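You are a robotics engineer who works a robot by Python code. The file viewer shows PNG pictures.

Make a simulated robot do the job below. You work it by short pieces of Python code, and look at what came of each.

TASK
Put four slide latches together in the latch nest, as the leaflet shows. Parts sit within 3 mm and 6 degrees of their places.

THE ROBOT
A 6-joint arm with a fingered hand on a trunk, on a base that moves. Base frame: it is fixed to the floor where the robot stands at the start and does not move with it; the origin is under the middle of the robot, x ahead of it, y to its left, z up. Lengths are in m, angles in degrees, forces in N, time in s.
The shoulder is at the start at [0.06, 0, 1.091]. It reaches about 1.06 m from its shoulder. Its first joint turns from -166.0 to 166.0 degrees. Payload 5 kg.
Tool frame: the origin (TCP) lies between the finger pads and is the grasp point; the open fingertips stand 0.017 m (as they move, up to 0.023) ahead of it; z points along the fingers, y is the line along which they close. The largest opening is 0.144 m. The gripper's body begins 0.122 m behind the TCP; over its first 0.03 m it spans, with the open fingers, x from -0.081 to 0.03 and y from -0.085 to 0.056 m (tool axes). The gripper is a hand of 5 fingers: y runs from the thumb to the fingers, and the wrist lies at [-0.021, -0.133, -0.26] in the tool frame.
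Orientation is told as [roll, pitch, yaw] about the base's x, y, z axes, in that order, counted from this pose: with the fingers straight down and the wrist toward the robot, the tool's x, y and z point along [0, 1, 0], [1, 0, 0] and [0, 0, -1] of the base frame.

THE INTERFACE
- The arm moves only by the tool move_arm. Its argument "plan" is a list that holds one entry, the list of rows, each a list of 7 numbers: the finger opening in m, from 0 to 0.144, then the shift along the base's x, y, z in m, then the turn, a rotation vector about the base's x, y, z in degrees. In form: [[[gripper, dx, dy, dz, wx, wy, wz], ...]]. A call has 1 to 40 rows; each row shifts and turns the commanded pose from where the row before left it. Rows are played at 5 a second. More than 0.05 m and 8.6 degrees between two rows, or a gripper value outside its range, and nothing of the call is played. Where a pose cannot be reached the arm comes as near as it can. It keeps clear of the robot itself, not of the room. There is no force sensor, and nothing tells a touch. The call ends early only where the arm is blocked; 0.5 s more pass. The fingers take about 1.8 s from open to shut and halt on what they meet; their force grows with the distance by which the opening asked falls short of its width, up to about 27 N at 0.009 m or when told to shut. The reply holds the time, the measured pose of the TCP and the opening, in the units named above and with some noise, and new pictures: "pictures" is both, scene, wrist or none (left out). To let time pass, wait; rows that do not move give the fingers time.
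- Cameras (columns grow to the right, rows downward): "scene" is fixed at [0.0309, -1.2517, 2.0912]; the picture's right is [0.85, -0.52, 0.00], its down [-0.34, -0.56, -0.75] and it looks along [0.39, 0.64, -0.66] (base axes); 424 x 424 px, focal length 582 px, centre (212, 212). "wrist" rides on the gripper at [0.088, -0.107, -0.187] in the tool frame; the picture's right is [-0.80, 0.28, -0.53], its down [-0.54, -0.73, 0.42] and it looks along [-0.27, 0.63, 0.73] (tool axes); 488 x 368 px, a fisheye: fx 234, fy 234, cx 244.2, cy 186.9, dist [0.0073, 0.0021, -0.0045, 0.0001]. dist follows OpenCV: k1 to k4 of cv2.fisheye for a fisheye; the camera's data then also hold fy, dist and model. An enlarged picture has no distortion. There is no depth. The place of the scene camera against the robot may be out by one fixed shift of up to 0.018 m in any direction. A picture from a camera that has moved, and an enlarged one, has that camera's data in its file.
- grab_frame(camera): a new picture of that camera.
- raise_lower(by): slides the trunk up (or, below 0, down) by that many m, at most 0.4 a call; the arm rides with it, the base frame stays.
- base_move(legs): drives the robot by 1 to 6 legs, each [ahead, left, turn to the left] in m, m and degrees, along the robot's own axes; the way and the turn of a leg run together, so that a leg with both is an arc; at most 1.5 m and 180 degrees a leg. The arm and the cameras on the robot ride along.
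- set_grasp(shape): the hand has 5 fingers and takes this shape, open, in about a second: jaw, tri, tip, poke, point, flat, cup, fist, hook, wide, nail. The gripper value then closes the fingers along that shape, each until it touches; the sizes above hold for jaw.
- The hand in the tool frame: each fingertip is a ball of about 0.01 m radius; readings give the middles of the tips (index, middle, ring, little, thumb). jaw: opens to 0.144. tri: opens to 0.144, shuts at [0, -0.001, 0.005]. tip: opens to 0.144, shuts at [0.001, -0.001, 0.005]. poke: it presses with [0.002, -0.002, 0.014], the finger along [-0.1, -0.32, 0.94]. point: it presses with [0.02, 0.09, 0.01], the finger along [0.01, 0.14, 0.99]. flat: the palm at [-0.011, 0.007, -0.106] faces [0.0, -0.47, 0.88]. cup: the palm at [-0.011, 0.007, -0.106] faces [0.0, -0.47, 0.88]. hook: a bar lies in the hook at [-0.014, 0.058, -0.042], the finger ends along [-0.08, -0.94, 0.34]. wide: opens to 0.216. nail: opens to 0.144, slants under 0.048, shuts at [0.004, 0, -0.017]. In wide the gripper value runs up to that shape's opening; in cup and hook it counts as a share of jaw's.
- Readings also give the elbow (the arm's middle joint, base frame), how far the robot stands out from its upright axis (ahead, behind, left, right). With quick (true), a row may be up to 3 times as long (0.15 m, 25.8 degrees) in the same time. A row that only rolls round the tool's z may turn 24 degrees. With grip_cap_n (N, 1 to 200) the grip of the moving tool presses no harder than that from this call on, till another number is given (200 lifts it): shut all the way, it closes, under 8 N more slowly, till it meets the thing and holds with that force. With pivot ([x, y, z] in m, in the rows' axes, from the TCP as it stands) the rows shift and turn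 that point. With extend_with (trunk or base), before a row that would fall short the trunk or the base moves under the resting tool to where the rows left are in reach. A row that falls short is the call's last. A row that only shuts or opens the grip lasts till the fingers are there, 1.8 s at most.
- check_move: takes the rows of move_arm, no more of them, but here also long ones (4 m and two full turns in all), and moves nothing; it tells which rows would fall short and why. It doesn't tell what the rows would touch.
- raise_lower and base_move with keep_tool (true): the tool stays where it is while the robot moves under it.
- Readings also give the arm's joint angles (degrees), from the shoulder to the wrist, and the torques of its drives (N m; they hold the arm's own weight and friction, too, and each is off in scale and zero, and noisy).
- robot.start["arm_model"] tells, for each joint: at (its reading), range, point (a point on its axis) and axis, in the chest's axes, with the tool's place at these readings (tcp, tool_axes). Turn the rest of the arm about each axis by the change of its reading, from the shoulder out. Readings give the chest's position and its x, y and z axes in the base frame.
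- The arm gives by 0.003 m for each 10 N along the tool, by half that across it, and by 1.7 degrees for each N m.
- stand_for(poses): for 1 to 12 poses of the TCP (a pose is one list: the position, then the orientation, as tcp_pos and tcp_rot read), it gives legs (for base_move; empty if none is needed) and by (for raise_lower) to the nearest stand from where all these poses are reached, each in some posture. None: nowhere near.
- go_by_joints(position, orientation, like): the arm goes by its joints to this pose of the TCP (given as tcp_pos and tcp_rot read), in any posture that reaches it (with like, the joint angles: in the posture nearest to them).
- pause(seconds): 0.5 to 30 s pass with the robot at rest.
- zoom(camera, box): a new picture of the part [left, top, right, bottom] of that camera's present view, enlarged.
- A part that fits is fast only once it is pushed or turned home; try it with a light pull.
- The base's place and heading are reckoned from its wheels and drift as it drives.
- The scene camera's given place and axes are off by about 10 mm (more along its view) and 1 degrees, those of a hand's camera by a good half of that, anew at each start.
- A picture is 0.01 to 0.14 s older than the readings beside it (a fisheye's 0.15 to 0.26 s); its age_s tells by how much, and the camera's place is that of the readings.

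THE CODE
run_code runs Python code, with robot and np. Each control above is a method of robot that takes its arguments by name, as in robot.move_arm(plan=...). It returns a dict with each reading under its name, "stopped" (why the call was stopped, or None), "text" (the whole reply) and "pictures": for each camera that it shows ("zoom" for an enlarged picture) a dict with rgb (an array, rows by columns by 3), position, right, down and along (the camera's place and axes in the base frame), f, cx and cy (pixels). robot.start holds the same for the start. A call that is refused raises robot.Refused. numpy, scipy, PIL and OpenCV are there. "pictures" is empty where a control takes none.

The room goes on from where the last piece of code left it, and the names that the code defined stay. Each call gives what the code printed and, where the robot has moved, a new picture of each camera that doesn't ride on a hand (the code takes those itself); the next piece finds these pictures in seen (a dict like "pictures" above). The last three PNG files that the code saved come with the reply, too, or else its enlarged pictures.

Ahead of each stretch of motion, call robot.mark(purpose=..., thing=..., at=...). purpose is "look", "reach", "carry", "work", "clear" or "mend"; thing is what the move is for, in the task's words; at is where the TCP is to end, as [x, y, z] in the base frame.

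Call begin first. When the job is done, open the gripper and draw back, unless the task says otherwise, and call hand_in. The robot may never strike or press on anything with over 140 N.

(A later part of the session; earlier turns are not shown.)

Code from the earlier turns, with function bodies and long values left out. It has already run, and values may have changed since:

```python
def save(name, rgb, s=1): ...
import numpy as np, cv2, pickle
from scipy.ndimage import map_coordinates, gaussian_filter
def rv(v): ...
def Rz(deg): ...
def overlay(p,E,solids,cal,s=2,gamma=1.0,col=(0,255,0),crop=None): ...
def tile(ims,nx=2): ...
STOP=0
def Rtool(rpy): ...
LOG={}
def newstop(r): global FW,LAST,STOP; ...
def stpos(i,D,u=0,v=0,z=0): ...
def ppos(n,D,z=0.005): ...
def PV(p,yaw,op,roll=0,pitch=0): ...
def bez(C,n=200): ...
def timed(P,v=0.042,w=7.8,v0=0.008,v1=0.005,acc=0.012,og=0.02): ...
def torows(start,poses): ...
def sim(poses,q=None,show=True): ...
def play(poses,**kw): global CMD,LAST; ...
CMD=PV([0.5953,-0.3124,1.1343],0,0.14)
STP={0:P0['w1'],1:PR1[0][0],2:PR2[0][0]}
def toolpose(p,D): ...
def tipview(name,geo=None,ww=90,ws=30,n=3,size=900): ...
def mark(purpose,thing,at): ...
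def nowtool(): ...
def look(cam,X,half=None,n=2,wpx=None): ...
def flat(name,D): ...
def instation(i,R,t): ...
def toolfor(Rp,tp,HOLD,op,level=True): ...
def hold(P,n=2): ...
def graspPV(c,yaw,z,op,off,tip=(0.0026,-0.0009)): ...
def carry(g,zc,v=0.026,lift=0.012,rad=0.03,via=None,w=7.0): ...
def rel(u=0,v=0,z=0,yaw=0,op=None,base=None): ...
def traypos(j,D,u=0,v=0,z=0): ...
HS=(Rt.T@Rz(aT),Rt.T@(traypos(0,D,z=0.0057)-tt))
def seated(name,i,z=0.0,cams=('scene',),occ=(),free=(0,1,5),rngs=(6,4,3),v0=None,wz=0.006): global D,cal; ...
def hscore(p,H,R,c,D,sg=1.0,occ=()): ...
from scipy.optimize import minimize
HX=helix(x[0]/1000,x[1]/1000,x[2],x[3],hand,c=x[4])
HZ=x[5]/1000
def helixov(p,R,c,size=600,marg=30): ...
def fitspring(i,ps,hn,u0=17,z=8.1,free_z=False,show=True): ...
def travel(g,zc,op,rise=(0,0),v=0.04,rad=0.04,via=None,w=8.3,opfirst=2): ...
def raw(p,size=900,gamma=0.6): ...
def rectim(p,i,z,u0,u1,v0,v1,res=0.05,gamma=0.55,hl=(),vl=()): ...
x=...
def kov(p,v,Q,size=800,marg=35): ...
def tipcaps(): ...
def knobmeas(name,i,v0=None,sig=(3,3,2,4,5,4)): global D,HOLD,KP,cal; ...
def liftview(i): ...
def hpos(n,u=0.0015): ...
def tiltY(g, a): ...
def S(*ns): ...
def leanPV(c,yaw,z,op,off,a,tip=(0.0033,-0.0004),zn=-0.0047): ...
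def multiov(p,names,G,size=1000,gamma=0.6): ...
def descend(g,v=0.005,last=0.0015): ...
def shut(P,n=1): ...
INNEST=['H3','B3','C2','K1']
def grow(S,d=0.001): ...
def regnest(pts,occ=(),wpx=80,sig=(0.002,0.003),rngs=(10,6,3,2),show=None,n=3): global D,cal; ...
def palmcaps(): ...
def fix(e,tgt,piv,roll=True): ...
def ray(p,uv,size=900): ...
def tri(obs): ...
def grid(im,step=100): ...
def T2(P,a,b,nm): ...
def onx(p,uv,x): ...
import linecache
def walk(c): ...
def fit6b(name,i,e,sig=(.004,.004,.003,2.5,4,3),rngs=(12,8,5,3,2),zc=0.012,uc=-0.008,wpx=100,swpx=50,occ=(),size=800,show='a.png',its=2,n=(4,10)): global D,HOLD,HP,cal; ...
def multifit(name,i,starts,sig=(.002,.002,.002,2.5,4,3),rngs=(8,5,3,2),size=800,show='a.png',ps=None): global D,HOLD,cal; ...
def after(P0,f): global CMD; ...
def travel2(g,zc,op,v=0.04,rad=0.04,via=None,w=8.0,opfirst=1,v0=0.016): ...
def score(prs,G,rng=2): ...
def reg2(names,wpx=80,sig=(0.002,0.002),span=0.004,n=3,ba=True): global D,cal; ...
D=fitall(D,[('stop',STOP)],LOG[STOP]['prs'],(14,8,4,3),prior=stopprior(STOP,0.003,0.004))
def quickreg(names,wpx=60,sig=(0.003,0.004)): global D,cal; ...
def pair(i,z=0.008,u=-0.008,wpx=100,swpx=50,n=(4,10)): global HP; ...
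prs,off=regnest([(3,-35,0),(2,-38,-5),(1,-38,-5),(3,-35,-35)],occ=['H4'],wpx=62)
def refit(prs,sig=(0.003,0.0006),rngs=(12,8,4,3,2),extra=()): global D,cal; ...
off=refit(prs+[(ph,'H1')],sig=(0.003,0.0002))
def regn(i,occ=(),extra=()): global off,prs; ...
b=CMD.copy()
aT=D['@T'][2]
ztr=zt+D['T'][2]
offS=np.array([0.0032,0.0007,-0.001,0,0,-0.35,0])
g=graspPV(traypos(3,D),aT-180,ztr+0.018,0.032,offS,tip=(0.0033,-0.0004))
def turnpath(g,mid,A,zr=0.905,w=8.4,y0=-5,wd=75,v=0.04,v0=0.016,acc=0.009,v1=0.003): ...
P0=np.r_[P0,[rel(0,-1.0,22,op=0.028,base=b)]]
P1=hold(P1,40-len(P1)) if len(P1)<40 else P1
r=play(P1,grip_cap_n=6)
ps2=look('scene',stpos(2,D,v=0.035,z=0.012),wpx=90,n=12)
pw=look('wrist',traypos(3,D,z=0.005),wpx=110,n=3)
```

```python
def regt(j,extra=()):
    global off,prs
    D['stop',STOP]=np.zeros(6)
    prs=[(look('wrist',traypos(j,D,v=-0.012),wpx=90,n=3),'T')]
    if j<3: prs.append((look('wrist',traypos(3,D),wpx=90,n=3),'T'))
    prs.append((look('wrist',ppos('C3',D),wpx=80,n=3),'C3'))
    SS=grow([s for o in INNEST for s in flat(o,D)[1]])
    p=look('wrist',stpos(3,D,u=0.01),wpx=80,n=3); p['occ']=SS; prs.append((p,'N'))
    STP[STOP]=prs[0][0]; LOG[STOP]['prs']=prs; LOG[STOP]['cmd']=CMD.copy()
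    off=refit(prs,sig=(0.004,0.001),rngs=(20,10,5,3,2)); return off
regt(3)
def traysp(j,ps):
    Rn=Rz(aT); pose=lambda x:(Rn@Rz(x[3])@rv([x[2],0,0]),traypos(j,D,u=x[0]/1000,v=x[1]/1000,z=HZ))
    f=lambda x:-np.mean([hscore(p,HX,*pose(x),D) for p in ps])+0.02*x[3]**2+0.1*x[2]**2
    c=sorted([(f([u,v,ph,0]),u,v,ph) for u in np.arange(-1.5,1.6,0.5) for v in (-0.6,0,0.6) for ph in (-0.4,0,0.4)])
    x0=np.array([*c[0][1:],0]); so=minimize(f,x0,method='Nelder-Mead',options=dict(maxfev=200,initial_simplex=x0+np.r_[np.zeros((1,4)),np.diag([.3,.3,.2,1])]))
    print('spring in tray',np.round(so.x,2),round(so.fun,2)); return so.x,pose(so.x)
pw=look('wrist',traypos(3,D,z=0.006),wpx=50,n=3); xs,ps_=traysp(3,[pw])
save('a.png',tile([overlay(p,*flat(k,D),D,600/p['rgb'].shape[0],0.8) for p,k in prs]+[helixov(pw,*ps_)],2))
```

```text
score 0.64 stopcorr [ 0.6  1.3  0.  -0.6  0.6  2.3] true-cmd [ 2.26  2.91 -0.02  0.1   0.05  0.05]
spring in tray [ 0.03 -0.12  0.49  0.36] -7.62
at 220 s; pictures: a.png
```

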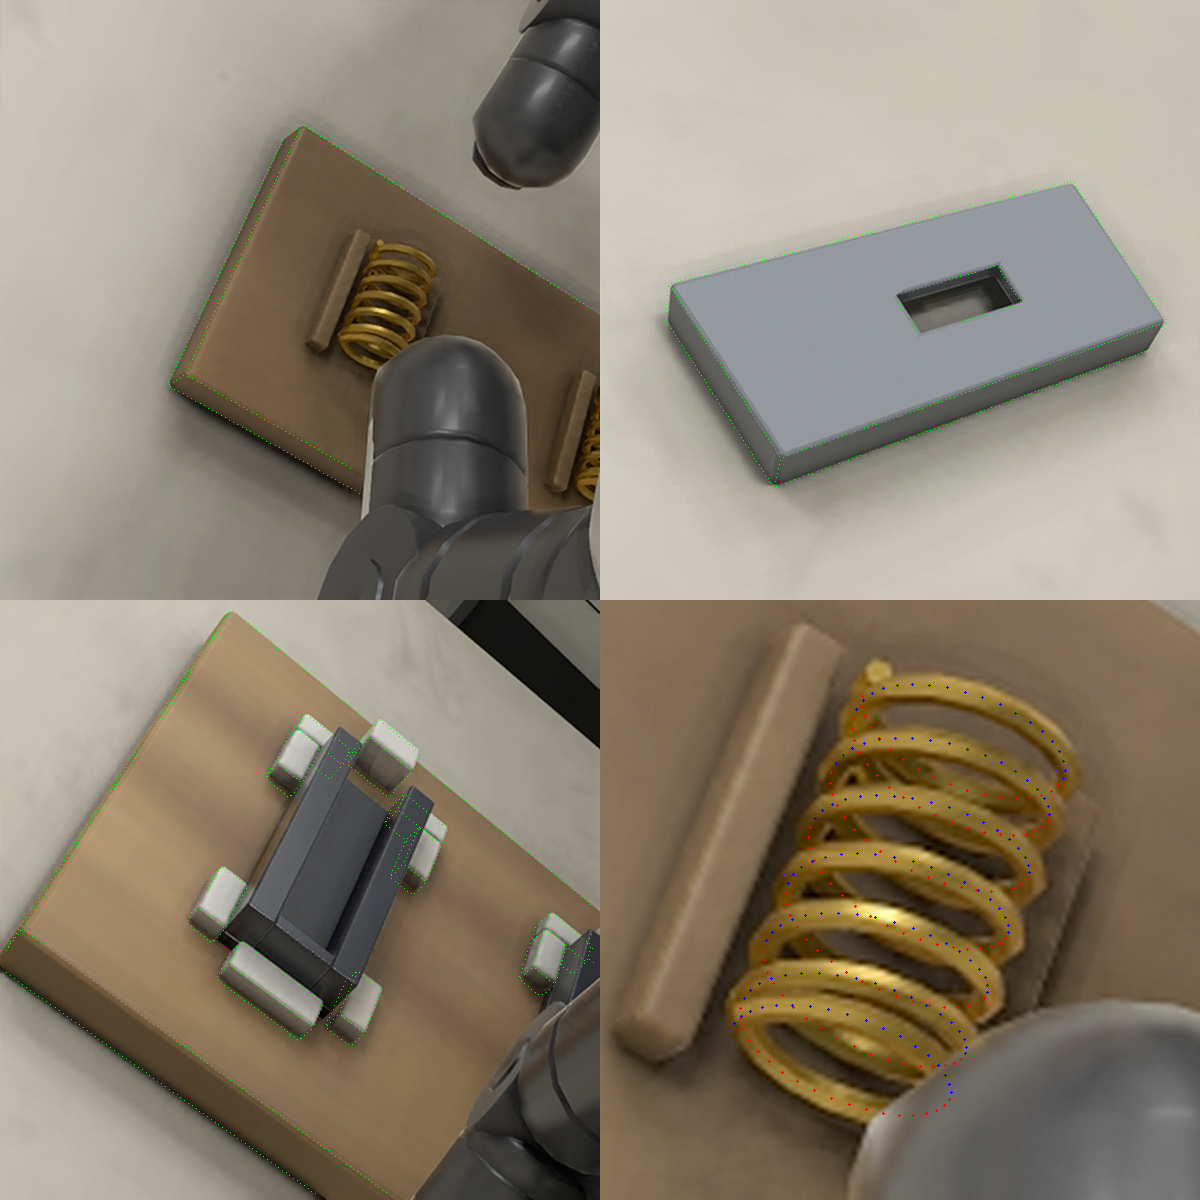

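```python
o=np.array([0.0026,0.0023,-0.0013,0,0,0,0])
g=graspPV(traypos(3,D),aT-180,ztr-0.0042,0.032,o,tip=(0.0033,-0.0005))
P=hold(descend(g,v=0.007),2); r=play(P); newstop(r)
regt(3); Rt,tt=nowtool(); print('spring base in tool',np.round(Rt.T@(traypos(3,D)-tt)*1000,2))
FP=tipview('T',ww=80,ws=30)
```

```text
t 221.9 tcp-cmd mm [ 0.5  1.4 -0.8] rot [ 0.1  0.1 -0.3] open 0.0312 tips [0.0033, 0.0262, -0.0161] [0.0026, -0.0278, -0.0176]
stop 92 tcp [0.7263, -0.0949, 0.8528] [0.1, 0.1, -174.2] open 0.0312 cam in tool [  87.8406 -108.8388 -187.1573]
score 0.63 stopcorr [-0.5  0.8  1.2 -1.2  0.5  1.2] true-cmd [ 1.42  1.58  0.11  0.15  0.01 -0.15]
spring base in tool [ 2.71 -1.76 -2.78]
at 222 s; pictures: scene, b.png
```

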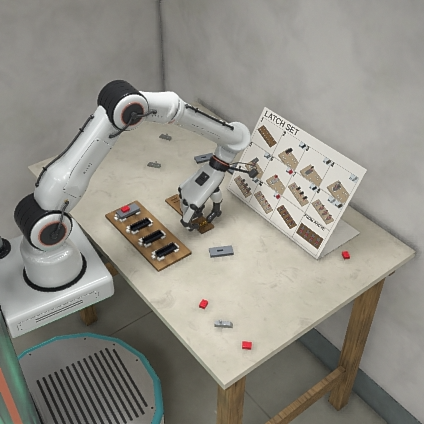

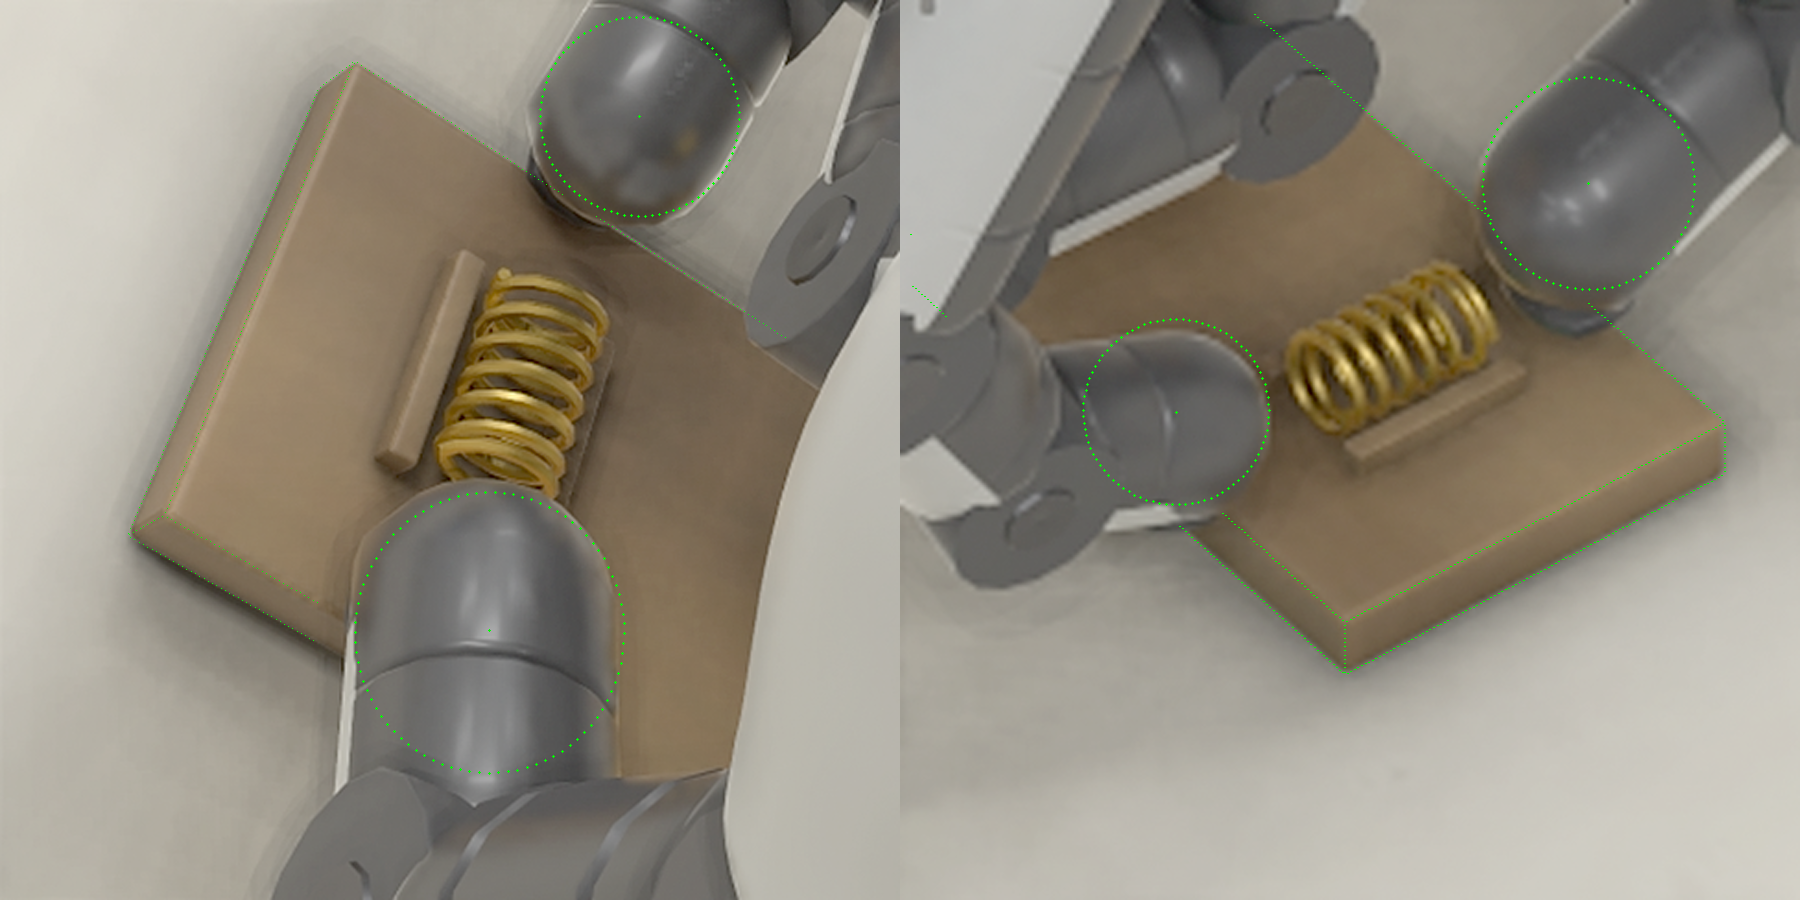

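```python
b=CMD.copy(); P=shut(np.array([rel(1.0,0.5,-1.6,base=b),rel(1.1,0.6,-2.9,base=b),rel(1.1,0.6,-2.9,base=b)]),3)
r=play(P,grip_cap_n=6); newstop(r)
regt(3); Rt,tt=nowtool(); print('spring base in tool',np.round(Rt.T@(traypos(3,D)-tt)*1000,2))
pw=look('wrist',traypos(3,D,z=0.006),wpx=50,n=3); ps=look('scene',traypos(3,D,z=0.006),wpx=22,n=8); ps['caps']=ps['caps'][:4]; xs,ps_=traysp(3,[pw,ps])
HS=(Rt.T@ps_[0],Rt.T@(ps_[1]-tt)); print(np.round(HS[1]*1000,2))
save('a.png',tile([helixov(p,*ps_,800,90) for p in (pw,ps)],2))
```

```text
t 223.6 tcp-cmd mm [-0.5  1.4  2.5] rot [ 0.2  0.  -0.4] open 0.0173 tips [0.0048, 0.0182, -0.0155] [0.0031, -0.0201, -0.0173]
stop 93 tcp [0.7263, -0.0941, 0.8532] [0.2, 0.0, -174.3] open 0.0173 cam in tool [  88.2344 -109.2414 -186.4931]
score 0.64 stopcorr [-0.   0.6  0.1 -0.8  0.4  1. ] true-cmd [ 1.11  1.14  1.82  0.24 -0.14 -0.23]
spring base in tool [ 2.92 -1.   -3.97]
spring in tray [-1.71  0.13  0.26  0.83] -7.49
[  2.82   0.72 -10.12]
at 224 s; pictures: scene, a.png
```

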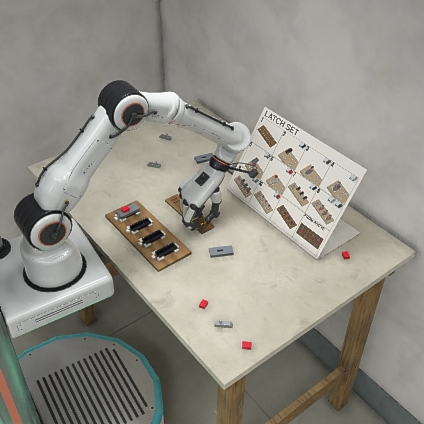

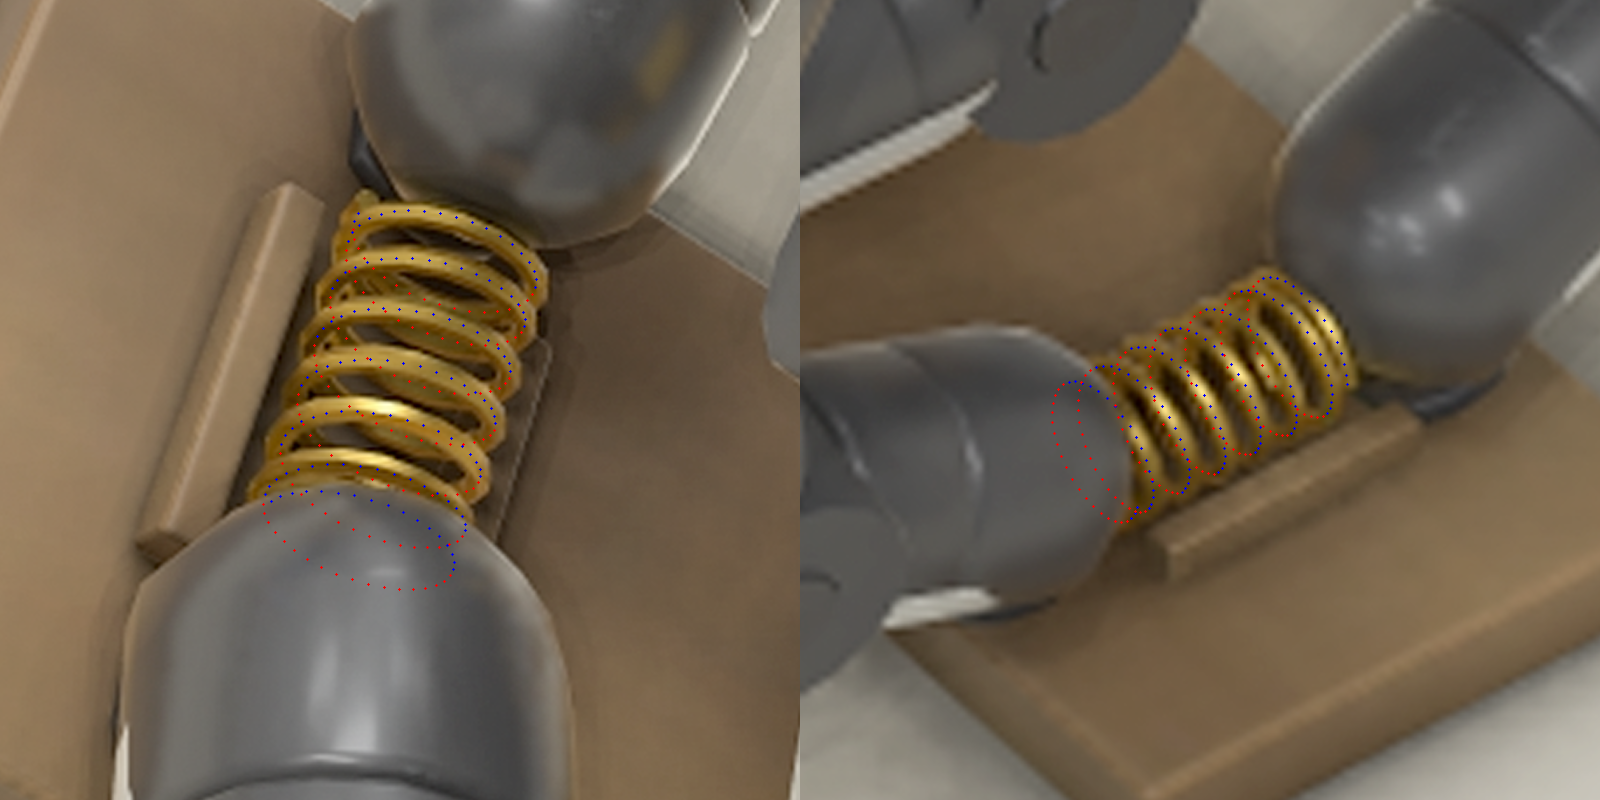

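```python
def sptarget(i,u,v,z,o):
    g=toolfor(Rz(D['@N'][2]),stpos(i,D,u/1000,v/1000,z/1000),(Rtool([0,0,aT-180]).T@Rz(aT),HS[1]),0); g[5]=CMD[5]+(g[5]-CMD[5]+180)%360-180; return g-o
oS=np.array([0.0016,0.0012,-0.0004,0,0,-0.3,0])
g=sptarget(3,18,-0.1,20.5,oS); print(np.round(g,4))
P=hold(carry(g,g[2]+0.009,v=0.024,rad=0.014),3); P[:,6]=0; Q,err=sim(P); assert err<1; print(np.round(P[:,:3],3).T)
mark('carry','spring',sptarget(3,18,-0.1,16.5,oS))
r=play(P); newstop(r)
def regs(i,hn):
    """hand along the latch: register on the blocks and housings in view"""
    global off,prs
    D['stop',STOP]=np.zeros(6); SS=grow([s for o in INNEST for s in flat(o,D)[1]]); prs=[]
    pts=[(i,-30,-8),(i,25,-25)]+([(i+1,-30,0),(i+1,28,0)] if i<3 else [(3,-45,-35)])
    for j,u,v in pts:
        p=look('wrist',stpos(j,D,u/1000,v/1000,0.003),wpx=64,n=3); p['occ']=SS; prs.append((p,'N'))
    STP[STOP]=prs[0][0]; LOG[STOP]['prs']=prs; LOG[STOP]['cmd']=CMD.copy()
    off=refit(prs,sig=(0.003,0.0004),rngs=(16,8,4,3,2)); return off
regs(3,'H4')
def heldspring(i,hn,show='a.png',free=(0,1,2,3,4,5)):
    global HS
    Rt,tt=nowtool(); c0=tt+Rt@HS[1]; R0=Rt@HS[0]; Rn=Rz(D['@N'][2])
    ps=[look('wrist',c0,wpx=50,n=3),look('scene',c0,wpx=22,n=10)]; ps[1]['caps']=ps[1]['caps'][:4]
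    pose=lambda x:(R0@rv(np.radians([x[3]*10,x[4],x[5]])),c0+Rn@x[:3]/1000)
    f=lambda x:-np.mean([hscore(p,HX,*pose(x),D) for p in ps])+0.01*(x[4]**2+x[5]**2)+0.03*x[3]**2+0.03*np.sum(x[:3]**2)
    c=sorted([(f(np.array([u,v,z,0,0,0.])),u,v,z) for u in (-1,-.5,0,.5,1) for v in (-0.8,0,0.8) for z in (-2,-1,0,1)]); out=[]
    for k in c[:3]:
        x0=np.array([*k[1:],0,0,0.]); so=minimize(f,x0,method='Nelder-Mead',options=dict(maxfev=350,initial_simplex=x0+np.r_[np.zeros((1,6)),np.diag([.3,.3,.4,.7,1.5,1.5])])); out.append((so.fun,so.x))
    out.sort(key=lambda a:a[0]); x=out[0][1]; R,c=pose(x); HS=(Rt.T@R,Rt.T@(c-tt)); ax=Rn.T@R[:,0]
    e=np.r_[instation(i,np.eye(3),c)[:3],np.degrees(-np.arcsin(ax[2])),np.degrees(np.arctan2(ax[1],ax[0]))]
    print([round(a[0],2) for a in out],'change',np.round(x,2),'spring u,v,z,pitch,yaw',np.round(e,2),'in tool',np.round(HS[1]*1000,1))
    save(show,tile([helixov(p,R,c,800,90) for p in ps],2)); return e
e=heldspring(3,'H4')
```

```text
[   0.5902   -0.1403    0.8712    0.        0.     -173.6758    0.    ]
rows 15 ikerr 0.0 max step [1. 3. 5. 1. 3. 1.] end q [  2.  20. 118. -33.  94. 146.] min [ -3.  20.  89. -37.  94. 142.] max [  2.  39. 118. -33. 110. 146.]
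[[ 0.727  0.727  0.719  0.698  0.675  0.653  0.633  0.617  0.603  0.594  0.59   0.59   0.59   0.59   0.59 ]
 [-0.096 -0.096 -0.098 -0.105 -0.112 -0.12  -0.126 -0.132 -0.136 -0.139 -0.14  -0.14  -0.14  -0.14  -0.14 ]
 [ 0.856  0.866  0.879  0.88   0.88   0.88   0.88   0.88   0.88   0.879  0.874  0.871  0.871  0.871  0.871]]
t 227.0 tcp-cmd mm [ 1.  -0.1 -0.4] rot [ 0.1  0.2 -0.5] open 0.0157 tips [0.0041, 0.0172, -0.0163] [0.0033, -0.019, -0.0173]
stop 94 tcp [0.5912, -0.1404, 0.8708] [0.1, 0.2, -174.2] open 0.0157 cam in tool [  86.5812 -109.6034 -189.2677]
score 0.62 stopcorr [-0.5 -1.4 -0.6  2.2  0.9 -0.3] true-cmd [ 2.39 -0.01  1.34 -0.01 -0.01 -0.55]
[np.float64(-7.82), np.float64(-7.82), np.float64(-7.81)] change [ 0.22 -0.4  -0.12  0.08  0.57  1.65] spring u,v,z,pitch,yaw [18.87 -1.78 22.11 -0.04  2.55] in tool [  3.2   0.5 -10. ]
at 227 s; pictures: scene, a.png
```

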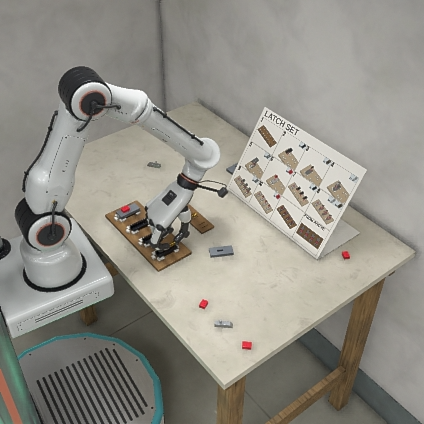

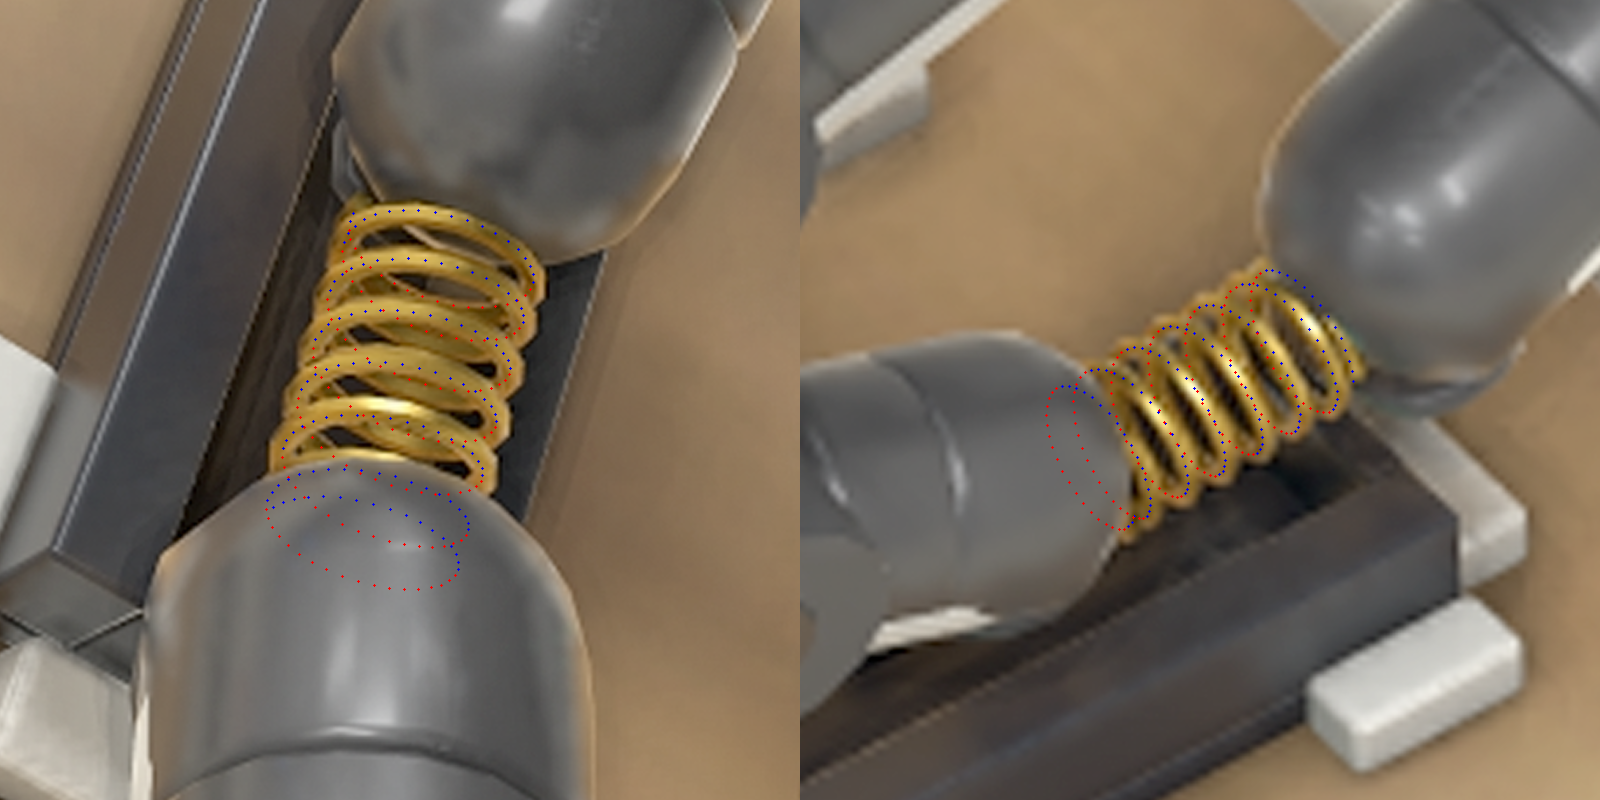

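```python
e6=np.array([e[0]-0.2,e[1],e[2],0,0,e[4]]); Rt,tt=nowtool(); piv=tt+Rt@HS[1]-off[:3]
T=[(18.0,-0.2,20.8,0,0,1.2),(17.9,-0.1,18.6,0,0,0.6),(17.9,-0.1,17.0,0,0,0.6)]
P=hold(np.array([fix(e6,t,piv) for t in T]),3); r=play(P); newstop(r)
regs(3,'H4'); e=heldspring(3,'H4')
```

```text
t 228.3 tcp-cmd mm [ 1.6  1.2 -0.3] rot [ 0.2  0.2 -0.3] open 0.0162 tips [0.0041, 0.0172, -0.0163] [0.0028, -0.0198, -0.0175]
stop 95 tcp [0.5909, -0.1375, 0.8658] [0.2, 0.2, -175.9] open 0.0162 cam in tool [  89.4128 -108.6939 -189.4108]
score 0.62 stopcorr [-0.6  0.7 -0.7  1.4  1.3 -0.9] true-cmd [ 2.17  0.54  1.43  0.1  -0.02 -0.36]
[np.float64(-7.58), np.float64(-7.34), np.float64(-7.33)] change [ 0.36  0.28 -0.13 -0.3   2.32  1.73] spring u,v,z,pitch,yaw [18.31  0.77 16.97  1.79  3.06] in tool [ 2.9  0.1 -9.9]
at 228 s; pictures: scene, a.png
```

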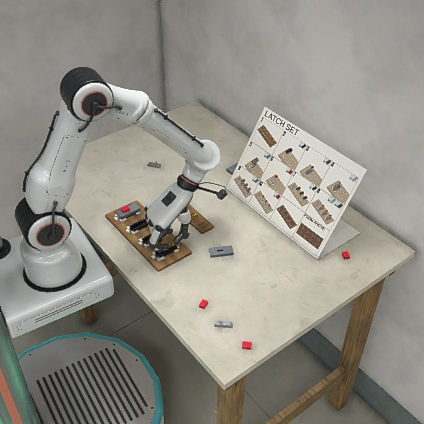

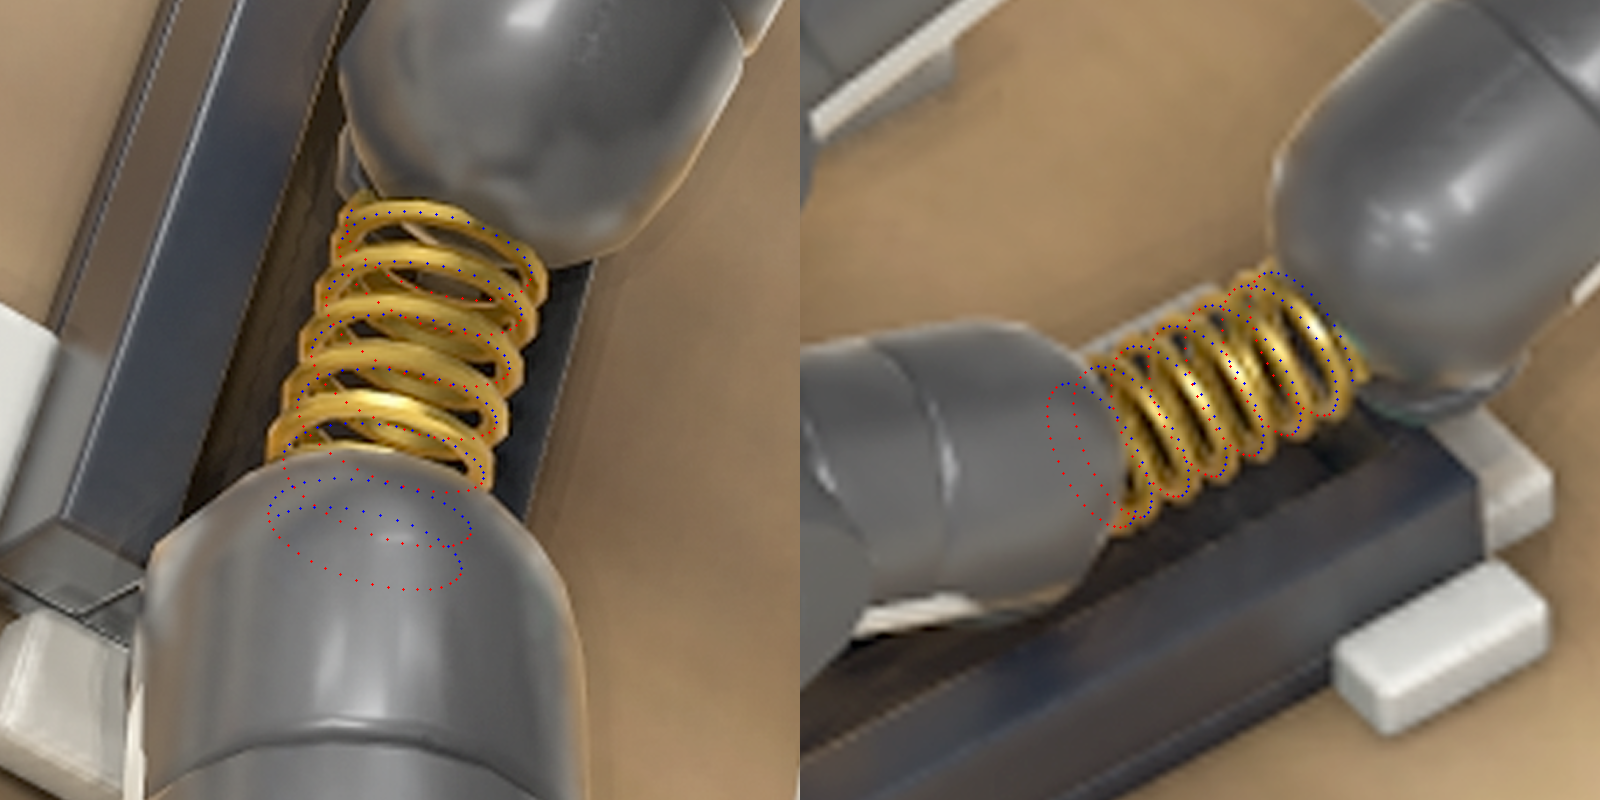

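```python
b=CMD.copy(); P=hold(np.array([rel(0,-0.5,0,base=b),rel(0,-0.5,0,base=b),rel(0,-0.5,0,op=0.025,base=b)]),3)
mark('clear','spring',P[-1]); r=play(P); newstop(r)
regs(3,'H4')
def seatspring(i,hn,u0=17.5):
    c=stpos(i,D,u=u0/1000,z=0.0085); ps=[look('wrist',c,wpx=56,n=3),look('scene',c,wpx=26,n=10)]; ps[1]['caps']=ps[1]['caps'][:4]
    x=fitspring(i,ps,hn,u0=u0,z=8.8,free_z=True)
    save('b.png',np.hstack([rectim(pp,i,13,0,36,-16,16,0.04,hl=(-6.5,6.5),vl=(6.7,29)) for pp in ps])); return x
x=seatspring(3,'H4')
```

```text
t 230.4 tcp-cmd mm [ 1.  -0.2 -0.3] rot [ 0.2  0.  -0.2] open 0.0248 tips [0.0027, 0.0222, -0.0169] [0.0048, -0.0227, -0.018]
stop 96 tcp [0.5904, -0.1394, 0.8658] [0.2, 0.0, -175.8] open 0.0248 cam in tool [  86.7466 -108.6867 -187.5983]
score 0.62 stopcorr [-0.4 -0.3  0.1  0.8  1.7 -0.2] true-cmd [ 1.51  1.    0.6   0.06 -0.28 -0.31]
[(np.float64(-7.65), [17.61, -0.7, -0.01, 0.26, 9.05]), (np.float64(-7.65), [17.69, -0.9, 0.14, 0.25, 9.16]), (np.float64(-7.61), [18.0, -0.73, 0.68, 0.01, 9.14]), (np.float64(-7.6), [17.97, -0.71, 0.83, 0.18, 9.01])]
at 230 s; pictures: scene, a.png, b.png
```

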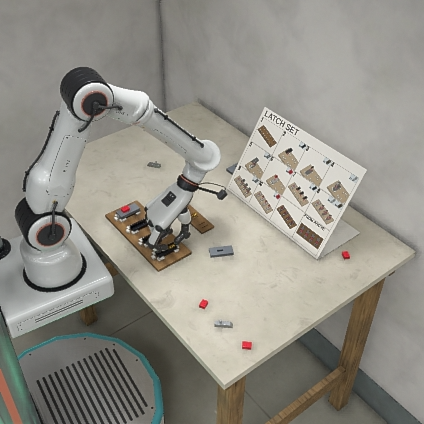

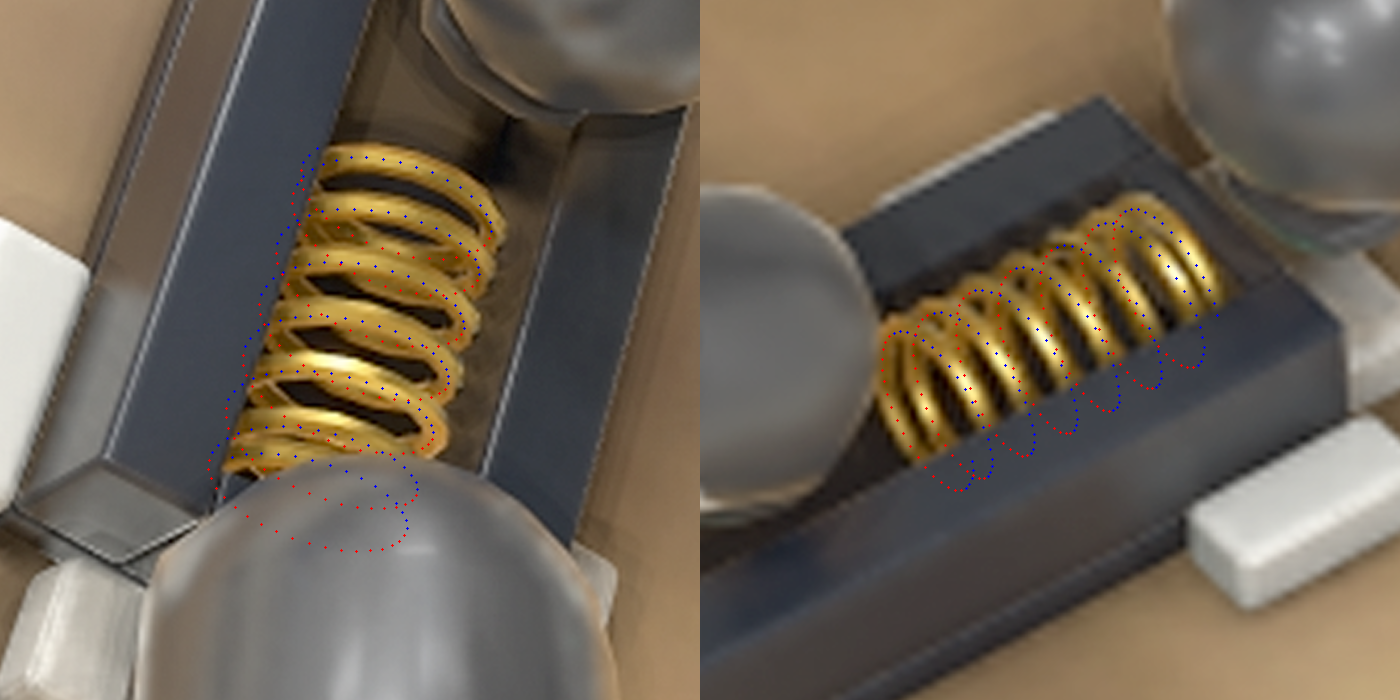

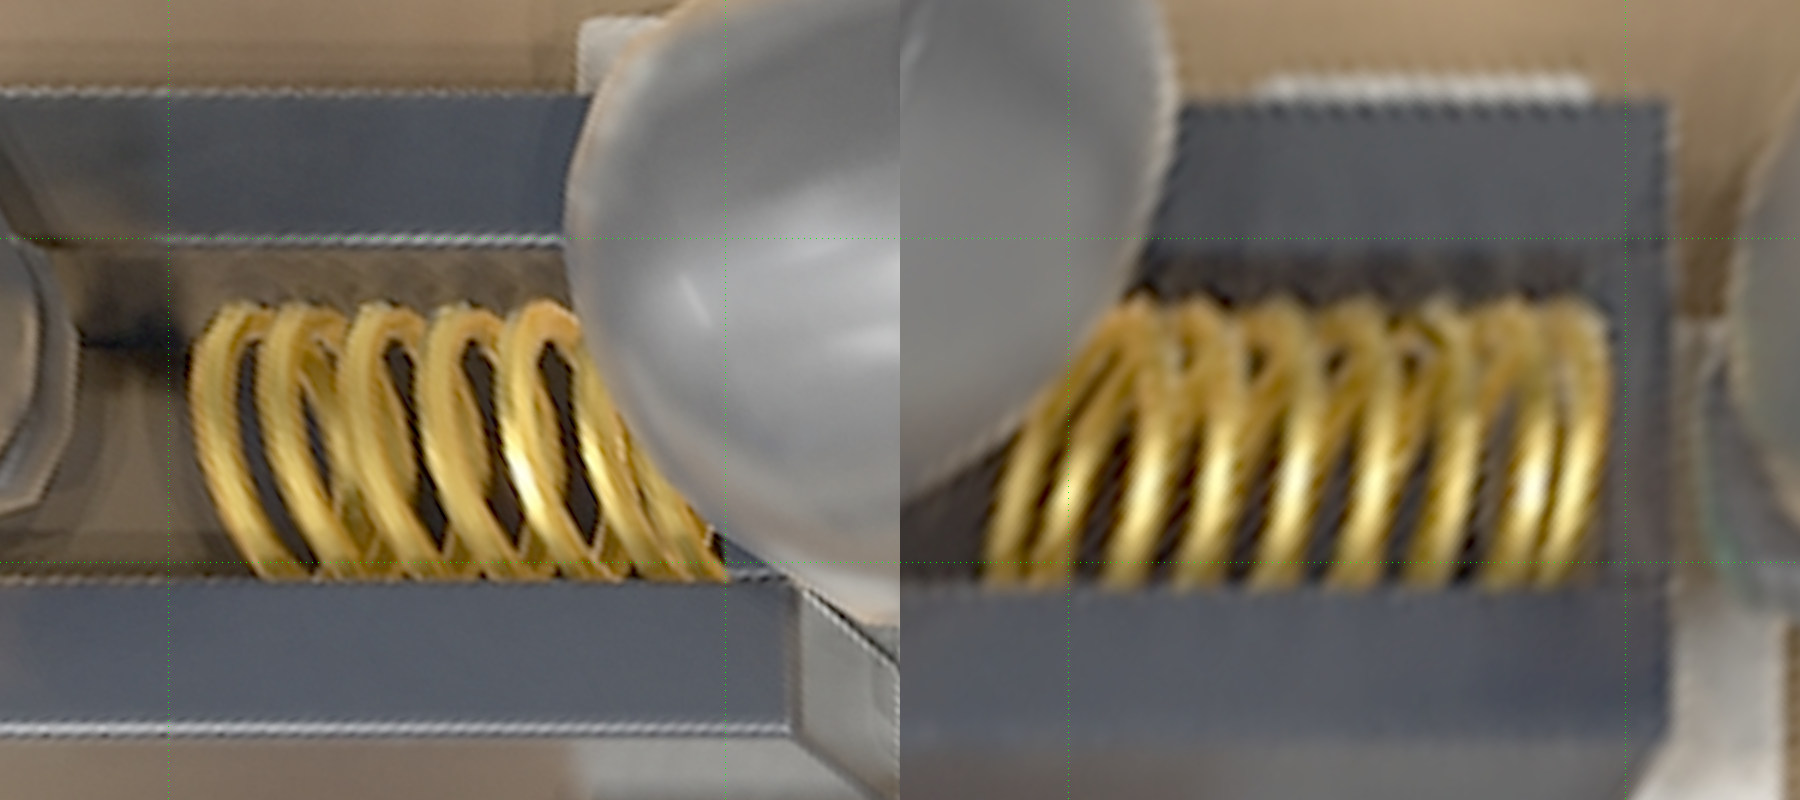

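```python
SPR={3:x.copy()}
gS3=LOG[93]['cmd'].copy()
def springgrip(j):
    g=gS3.copy(); g[:3]+=traypos(j,D)-traypos(3,D)+Rz(aT)@np.array([0.0008,0,0.0003]); g[6]=0.032; return g
g=springgrip(2); h=g.copy(); h[2]+=0.003
P=travel(h,0.882,0.032,rad=0.016,v=0.034,opfirst=3); P=shut(hold(np.r_[P,[g]],1),2); Q,err=sim(P); assert err<1; print(np.round(P[:,[0,1,2,6]],3).T)
mark('reach','spring',g); r=play(P,grip_cap_n=6); newstop(r)
def springheldattray(j):
    global HS,Rt,tt
    regt(j); Rt,tt=nowtool(); print('spring base in tool',np.round(Rt.T@(traypos(j,D)-tt)*1000,2))
    pw=look('wrist',traypos(j,D,z=0.006),wpx=50,n=3); ps=look('scene',traypos(j,D,z=0.006),wpx=22,n=8); ps['caps']=ps['caps'][:4]; xs,ps_=traysp(j,[pw,ps])
    HS=(Rt.T@ps_[0],Rt.T@(ps_[1]-tt)); print(np.round(HS[1]*1000,2))
    save('a.png',tile([helixov(p,*ps_,800,90) for p in (pw,ps)],2))
springheldattray(2)
```

```text
rows 15 ikerr 0.0 max step [2. 3. 5. 1. 3. 1.] end q [ -8.  40.  89. -33. 107. 147.] min [ -8.  20.  89. -35.  94. 145.] max [  2.  40. 118. -32. 110. 148.]
[[ 0.589  0.596  0.614  0.639  0.664  0.687  0.705  0.719  0.722  0.722  0.722  0.722  0.722  0.722  0.722]
 [-0.139 -0.134 -0.122 -0.105 -0.087 -0.071 -0.058 -0.048 -0.046 -0.046 -0.046 -0.046 -0.046 -0.046 -0.046]
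 [ 0.872  0.881  0.882  0.882  0.882  0.882  0.882  0.878  0.866  0.858  0.854  0.851  0.851  0.851  0.851]
 [ 0.025  0.025  0.025  0.032  0.032  0.032  0.032  0.032  0.032  0.032  0.032  0.032  0.032  0.     0.   ]]
t 234.5 tcp-cmd mm [0.2 1.1 0.3] rot [ 0.3  0.  -0.5] open 0.0181 tips [0.0052, 0.0171, -0.0162] [0.003, -0.0207, -0.0187]
stop 97 tcp [0.7226, -0.0446, 0.8513] [0.3, 0.0, -174.4] open 0.0181 cam in tool [  87.1104 -107.8096 -186.7465]
score 0.72 stopcorr [ 0.4 -1.   1.1  0.5 -1.5 -0.3] true-cmd [ 1.27  0.95  0.91  0.28 -0.1  -0.62]
spring base in tool [ 2.72 -0.09 -4.58]
spring in tray [-0.35 -0.61 -0.45  0.31] -7.25
[  3.36   0.26 -10.73]
at 234 s; pictures: scene, a.png
```

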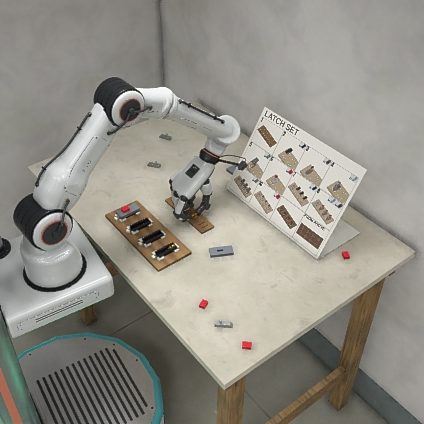

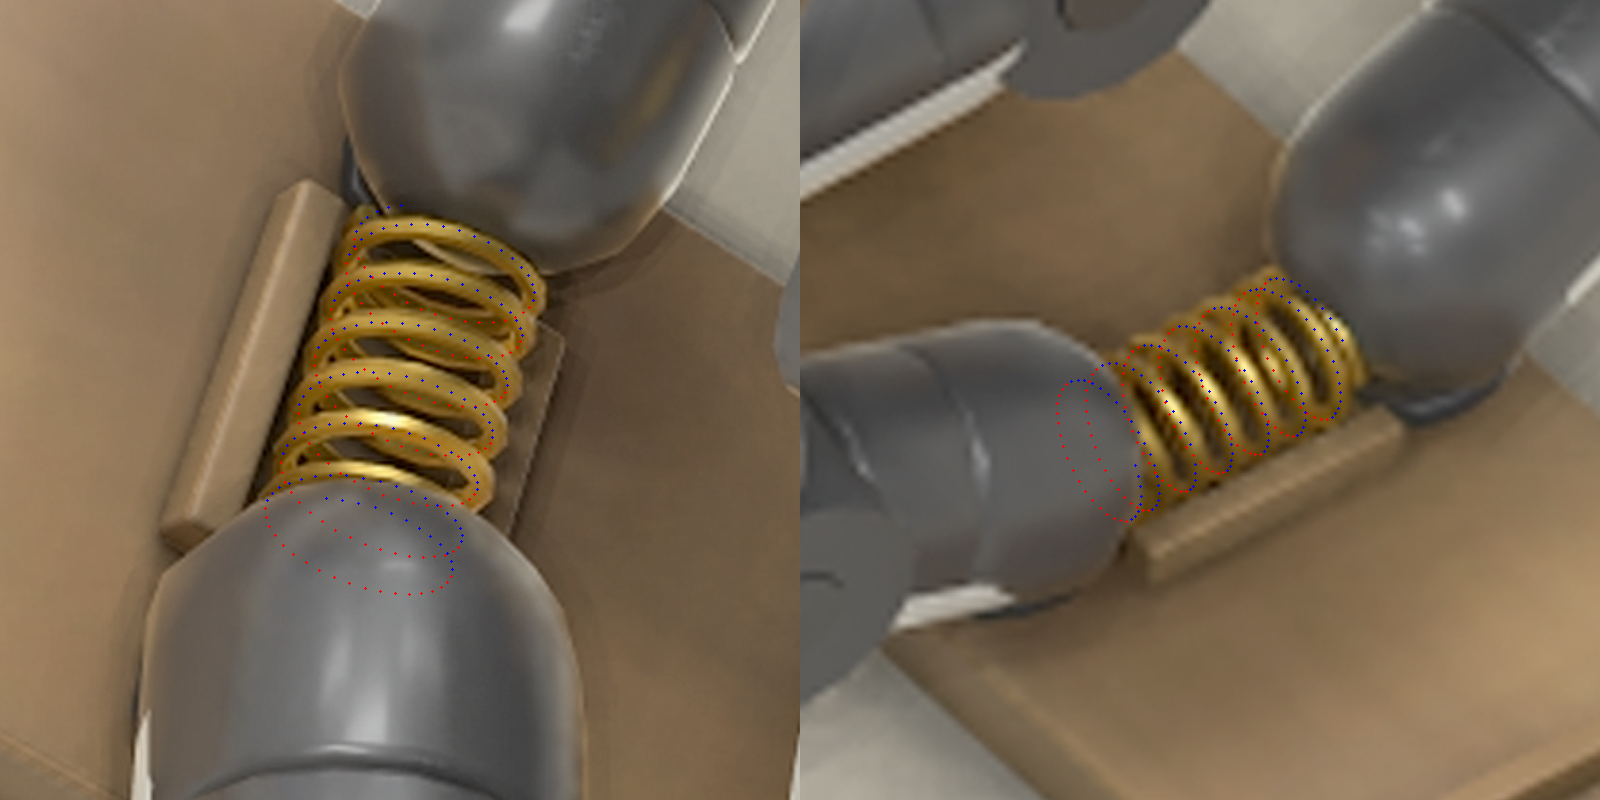

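```python
HS=(HS[0],np.array([0.0032,0.0004,-0.0101]))
oS=np.array([0.0022,0.0003,0.0008,0,0,-0.5,0])
g=sptarget(2,17.7,0.2,19.5,oS); g[5]-=0.8
P=hold(carry(g,g[2]+0.011,v=0.024,rad=0.014),3); P[:,6]=0; Q,err=sim(P); assert err<1; print(np.round(P[:,:3],3).T)
mark('carry','spring',sptarget(2,17.7,0.2,17,oS))
r=play(P); newstop(r)
regs(2,'H1'); Rt,tt=nowtool(); print('by the hand',np.round(instation(2,np.eye(3),tt+Rt@HS[1])[:3],2)); e=heldspring(2,'H1')
```

```text
rows 15 ikerr 0.0 max step [0. 3. 5. 1. 3. 1.] end q [ -7.  20. 119. -27.  94. 153.] min [ -8.  19.  89. -34.  94. 146.] max [ -7.  39. 119. -27. 110. 153.]
[[ 0.722  0.722  0.714  0.692  0.668  0.645  0.625  0.607  0.594  0.584  0.582  0.582  0.582  0.582  0.582]
 [-0.046 -0.046 -0.047 -0.051 -0.055 -0.059 -0.062 -0.065 -0.067 -0.069 -0.069 -0.069 -0.069 -0.069 -0.069]
 [ 0.856  0.867  0.879  0.88   0.88   0.88   0.88   0.88   0.88   0.878  0.872  0.869  0.869  0.869  0.869]]
t 237.6 tcp-cmd mm [ 0.7  0.3 -1.1] rot [ 0.   0.1 -0. ] open 0.0152 tips [0.0045, 0.0163, -0.016] [0.003, -0.0207, -0.0187]
stop 98 tcp [0.5822, -0.0689, 0.8679] [0.0, 0.1, -174.3] open 0.0152 cam in tool [  87.2544 -110.3074 -188.8078]
score 0.52 stopcorr [-0.7  0.8 -0.7 -0.8  1.5  1. ] true-cmd [ 2.37  1.46 -0.06  0.   -0.15 -0.  ]
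by the hand [18.    1.34 18.64]
[np.float64(-7.24), np.float64(-7.22), np.float64(-7.21)] change [ 0.11 -0.2  -0.36 -0.12 -0.55  0.46] spring u,v,z,pitch,yaw [18.11  1.14 18.28 -0.25  1.28] in tool [ 3.4  0.3 -9.7]
at 238 s; pictures: scene, a.png
```

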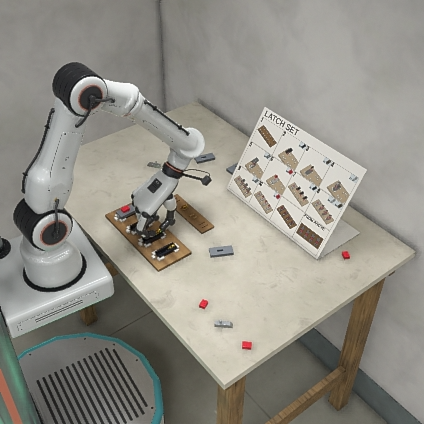

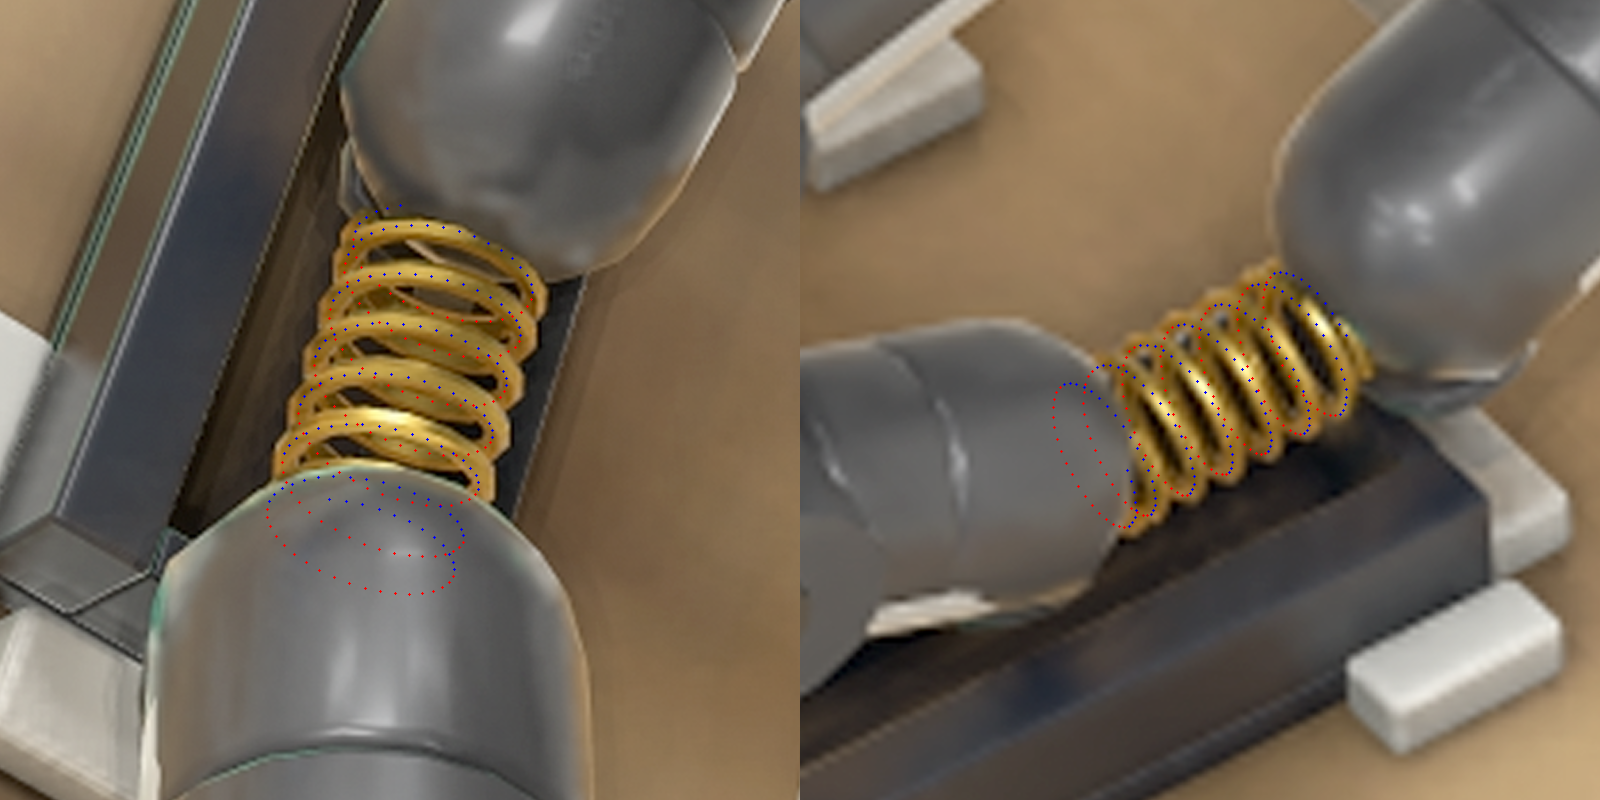

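```python
b=CMD.copy(); P=hold(np.array([rel(-0.3,-0.9,-0.6,base=b),rel(-0.35,-1.0,-1.5,base=b),rel(-0.35,-1.0,-1.5,base=b),rel(-0.35,-1.0,-1.5,op=0.025,base=b)]),3)
r=play(P); newstop(r)
regs(2,'H1'); x=seatspring(2,'H1'); SPR[2]=x.copy()
```

```text
t 240.2 tcp-cmd mm [ 1.6  0.9 -0.2] rot [ 0.   0.1 -0. ] open 0.025 tips [0.0029, 0.0232, -0.0147] [0.0027, -0.0242, -0.0169]
stop 99 tcp [0.5829, -0.0693, 0.8673] [0.0, 0.1, -174.3] open 0.025 cam in tool [  87.4637 -108.3762 -188.3111]
score 0.54 stopcorr [ 0.2  0.5 -0.1 -0.9  0.5  2.4] true-cmd [ 2.25  1.3   0.89  0.02 -0.16  0.04]
[(np.float64(-7.66), [18.17, -0.15, -0.12, 0.83, 9.27]), (np.float64(-7.58), [18.4, 0.02, 0.57, 0.28, 9.1]), (np.float64(-7.54), [18.23, -0.47, 0.12, -0.43, 9.07]), (np.float64(-7.49), [18.45, 0.33, 0.78, 0.23, 9.04])]
at 240 s; pictures: scene, a.png, b.png
```

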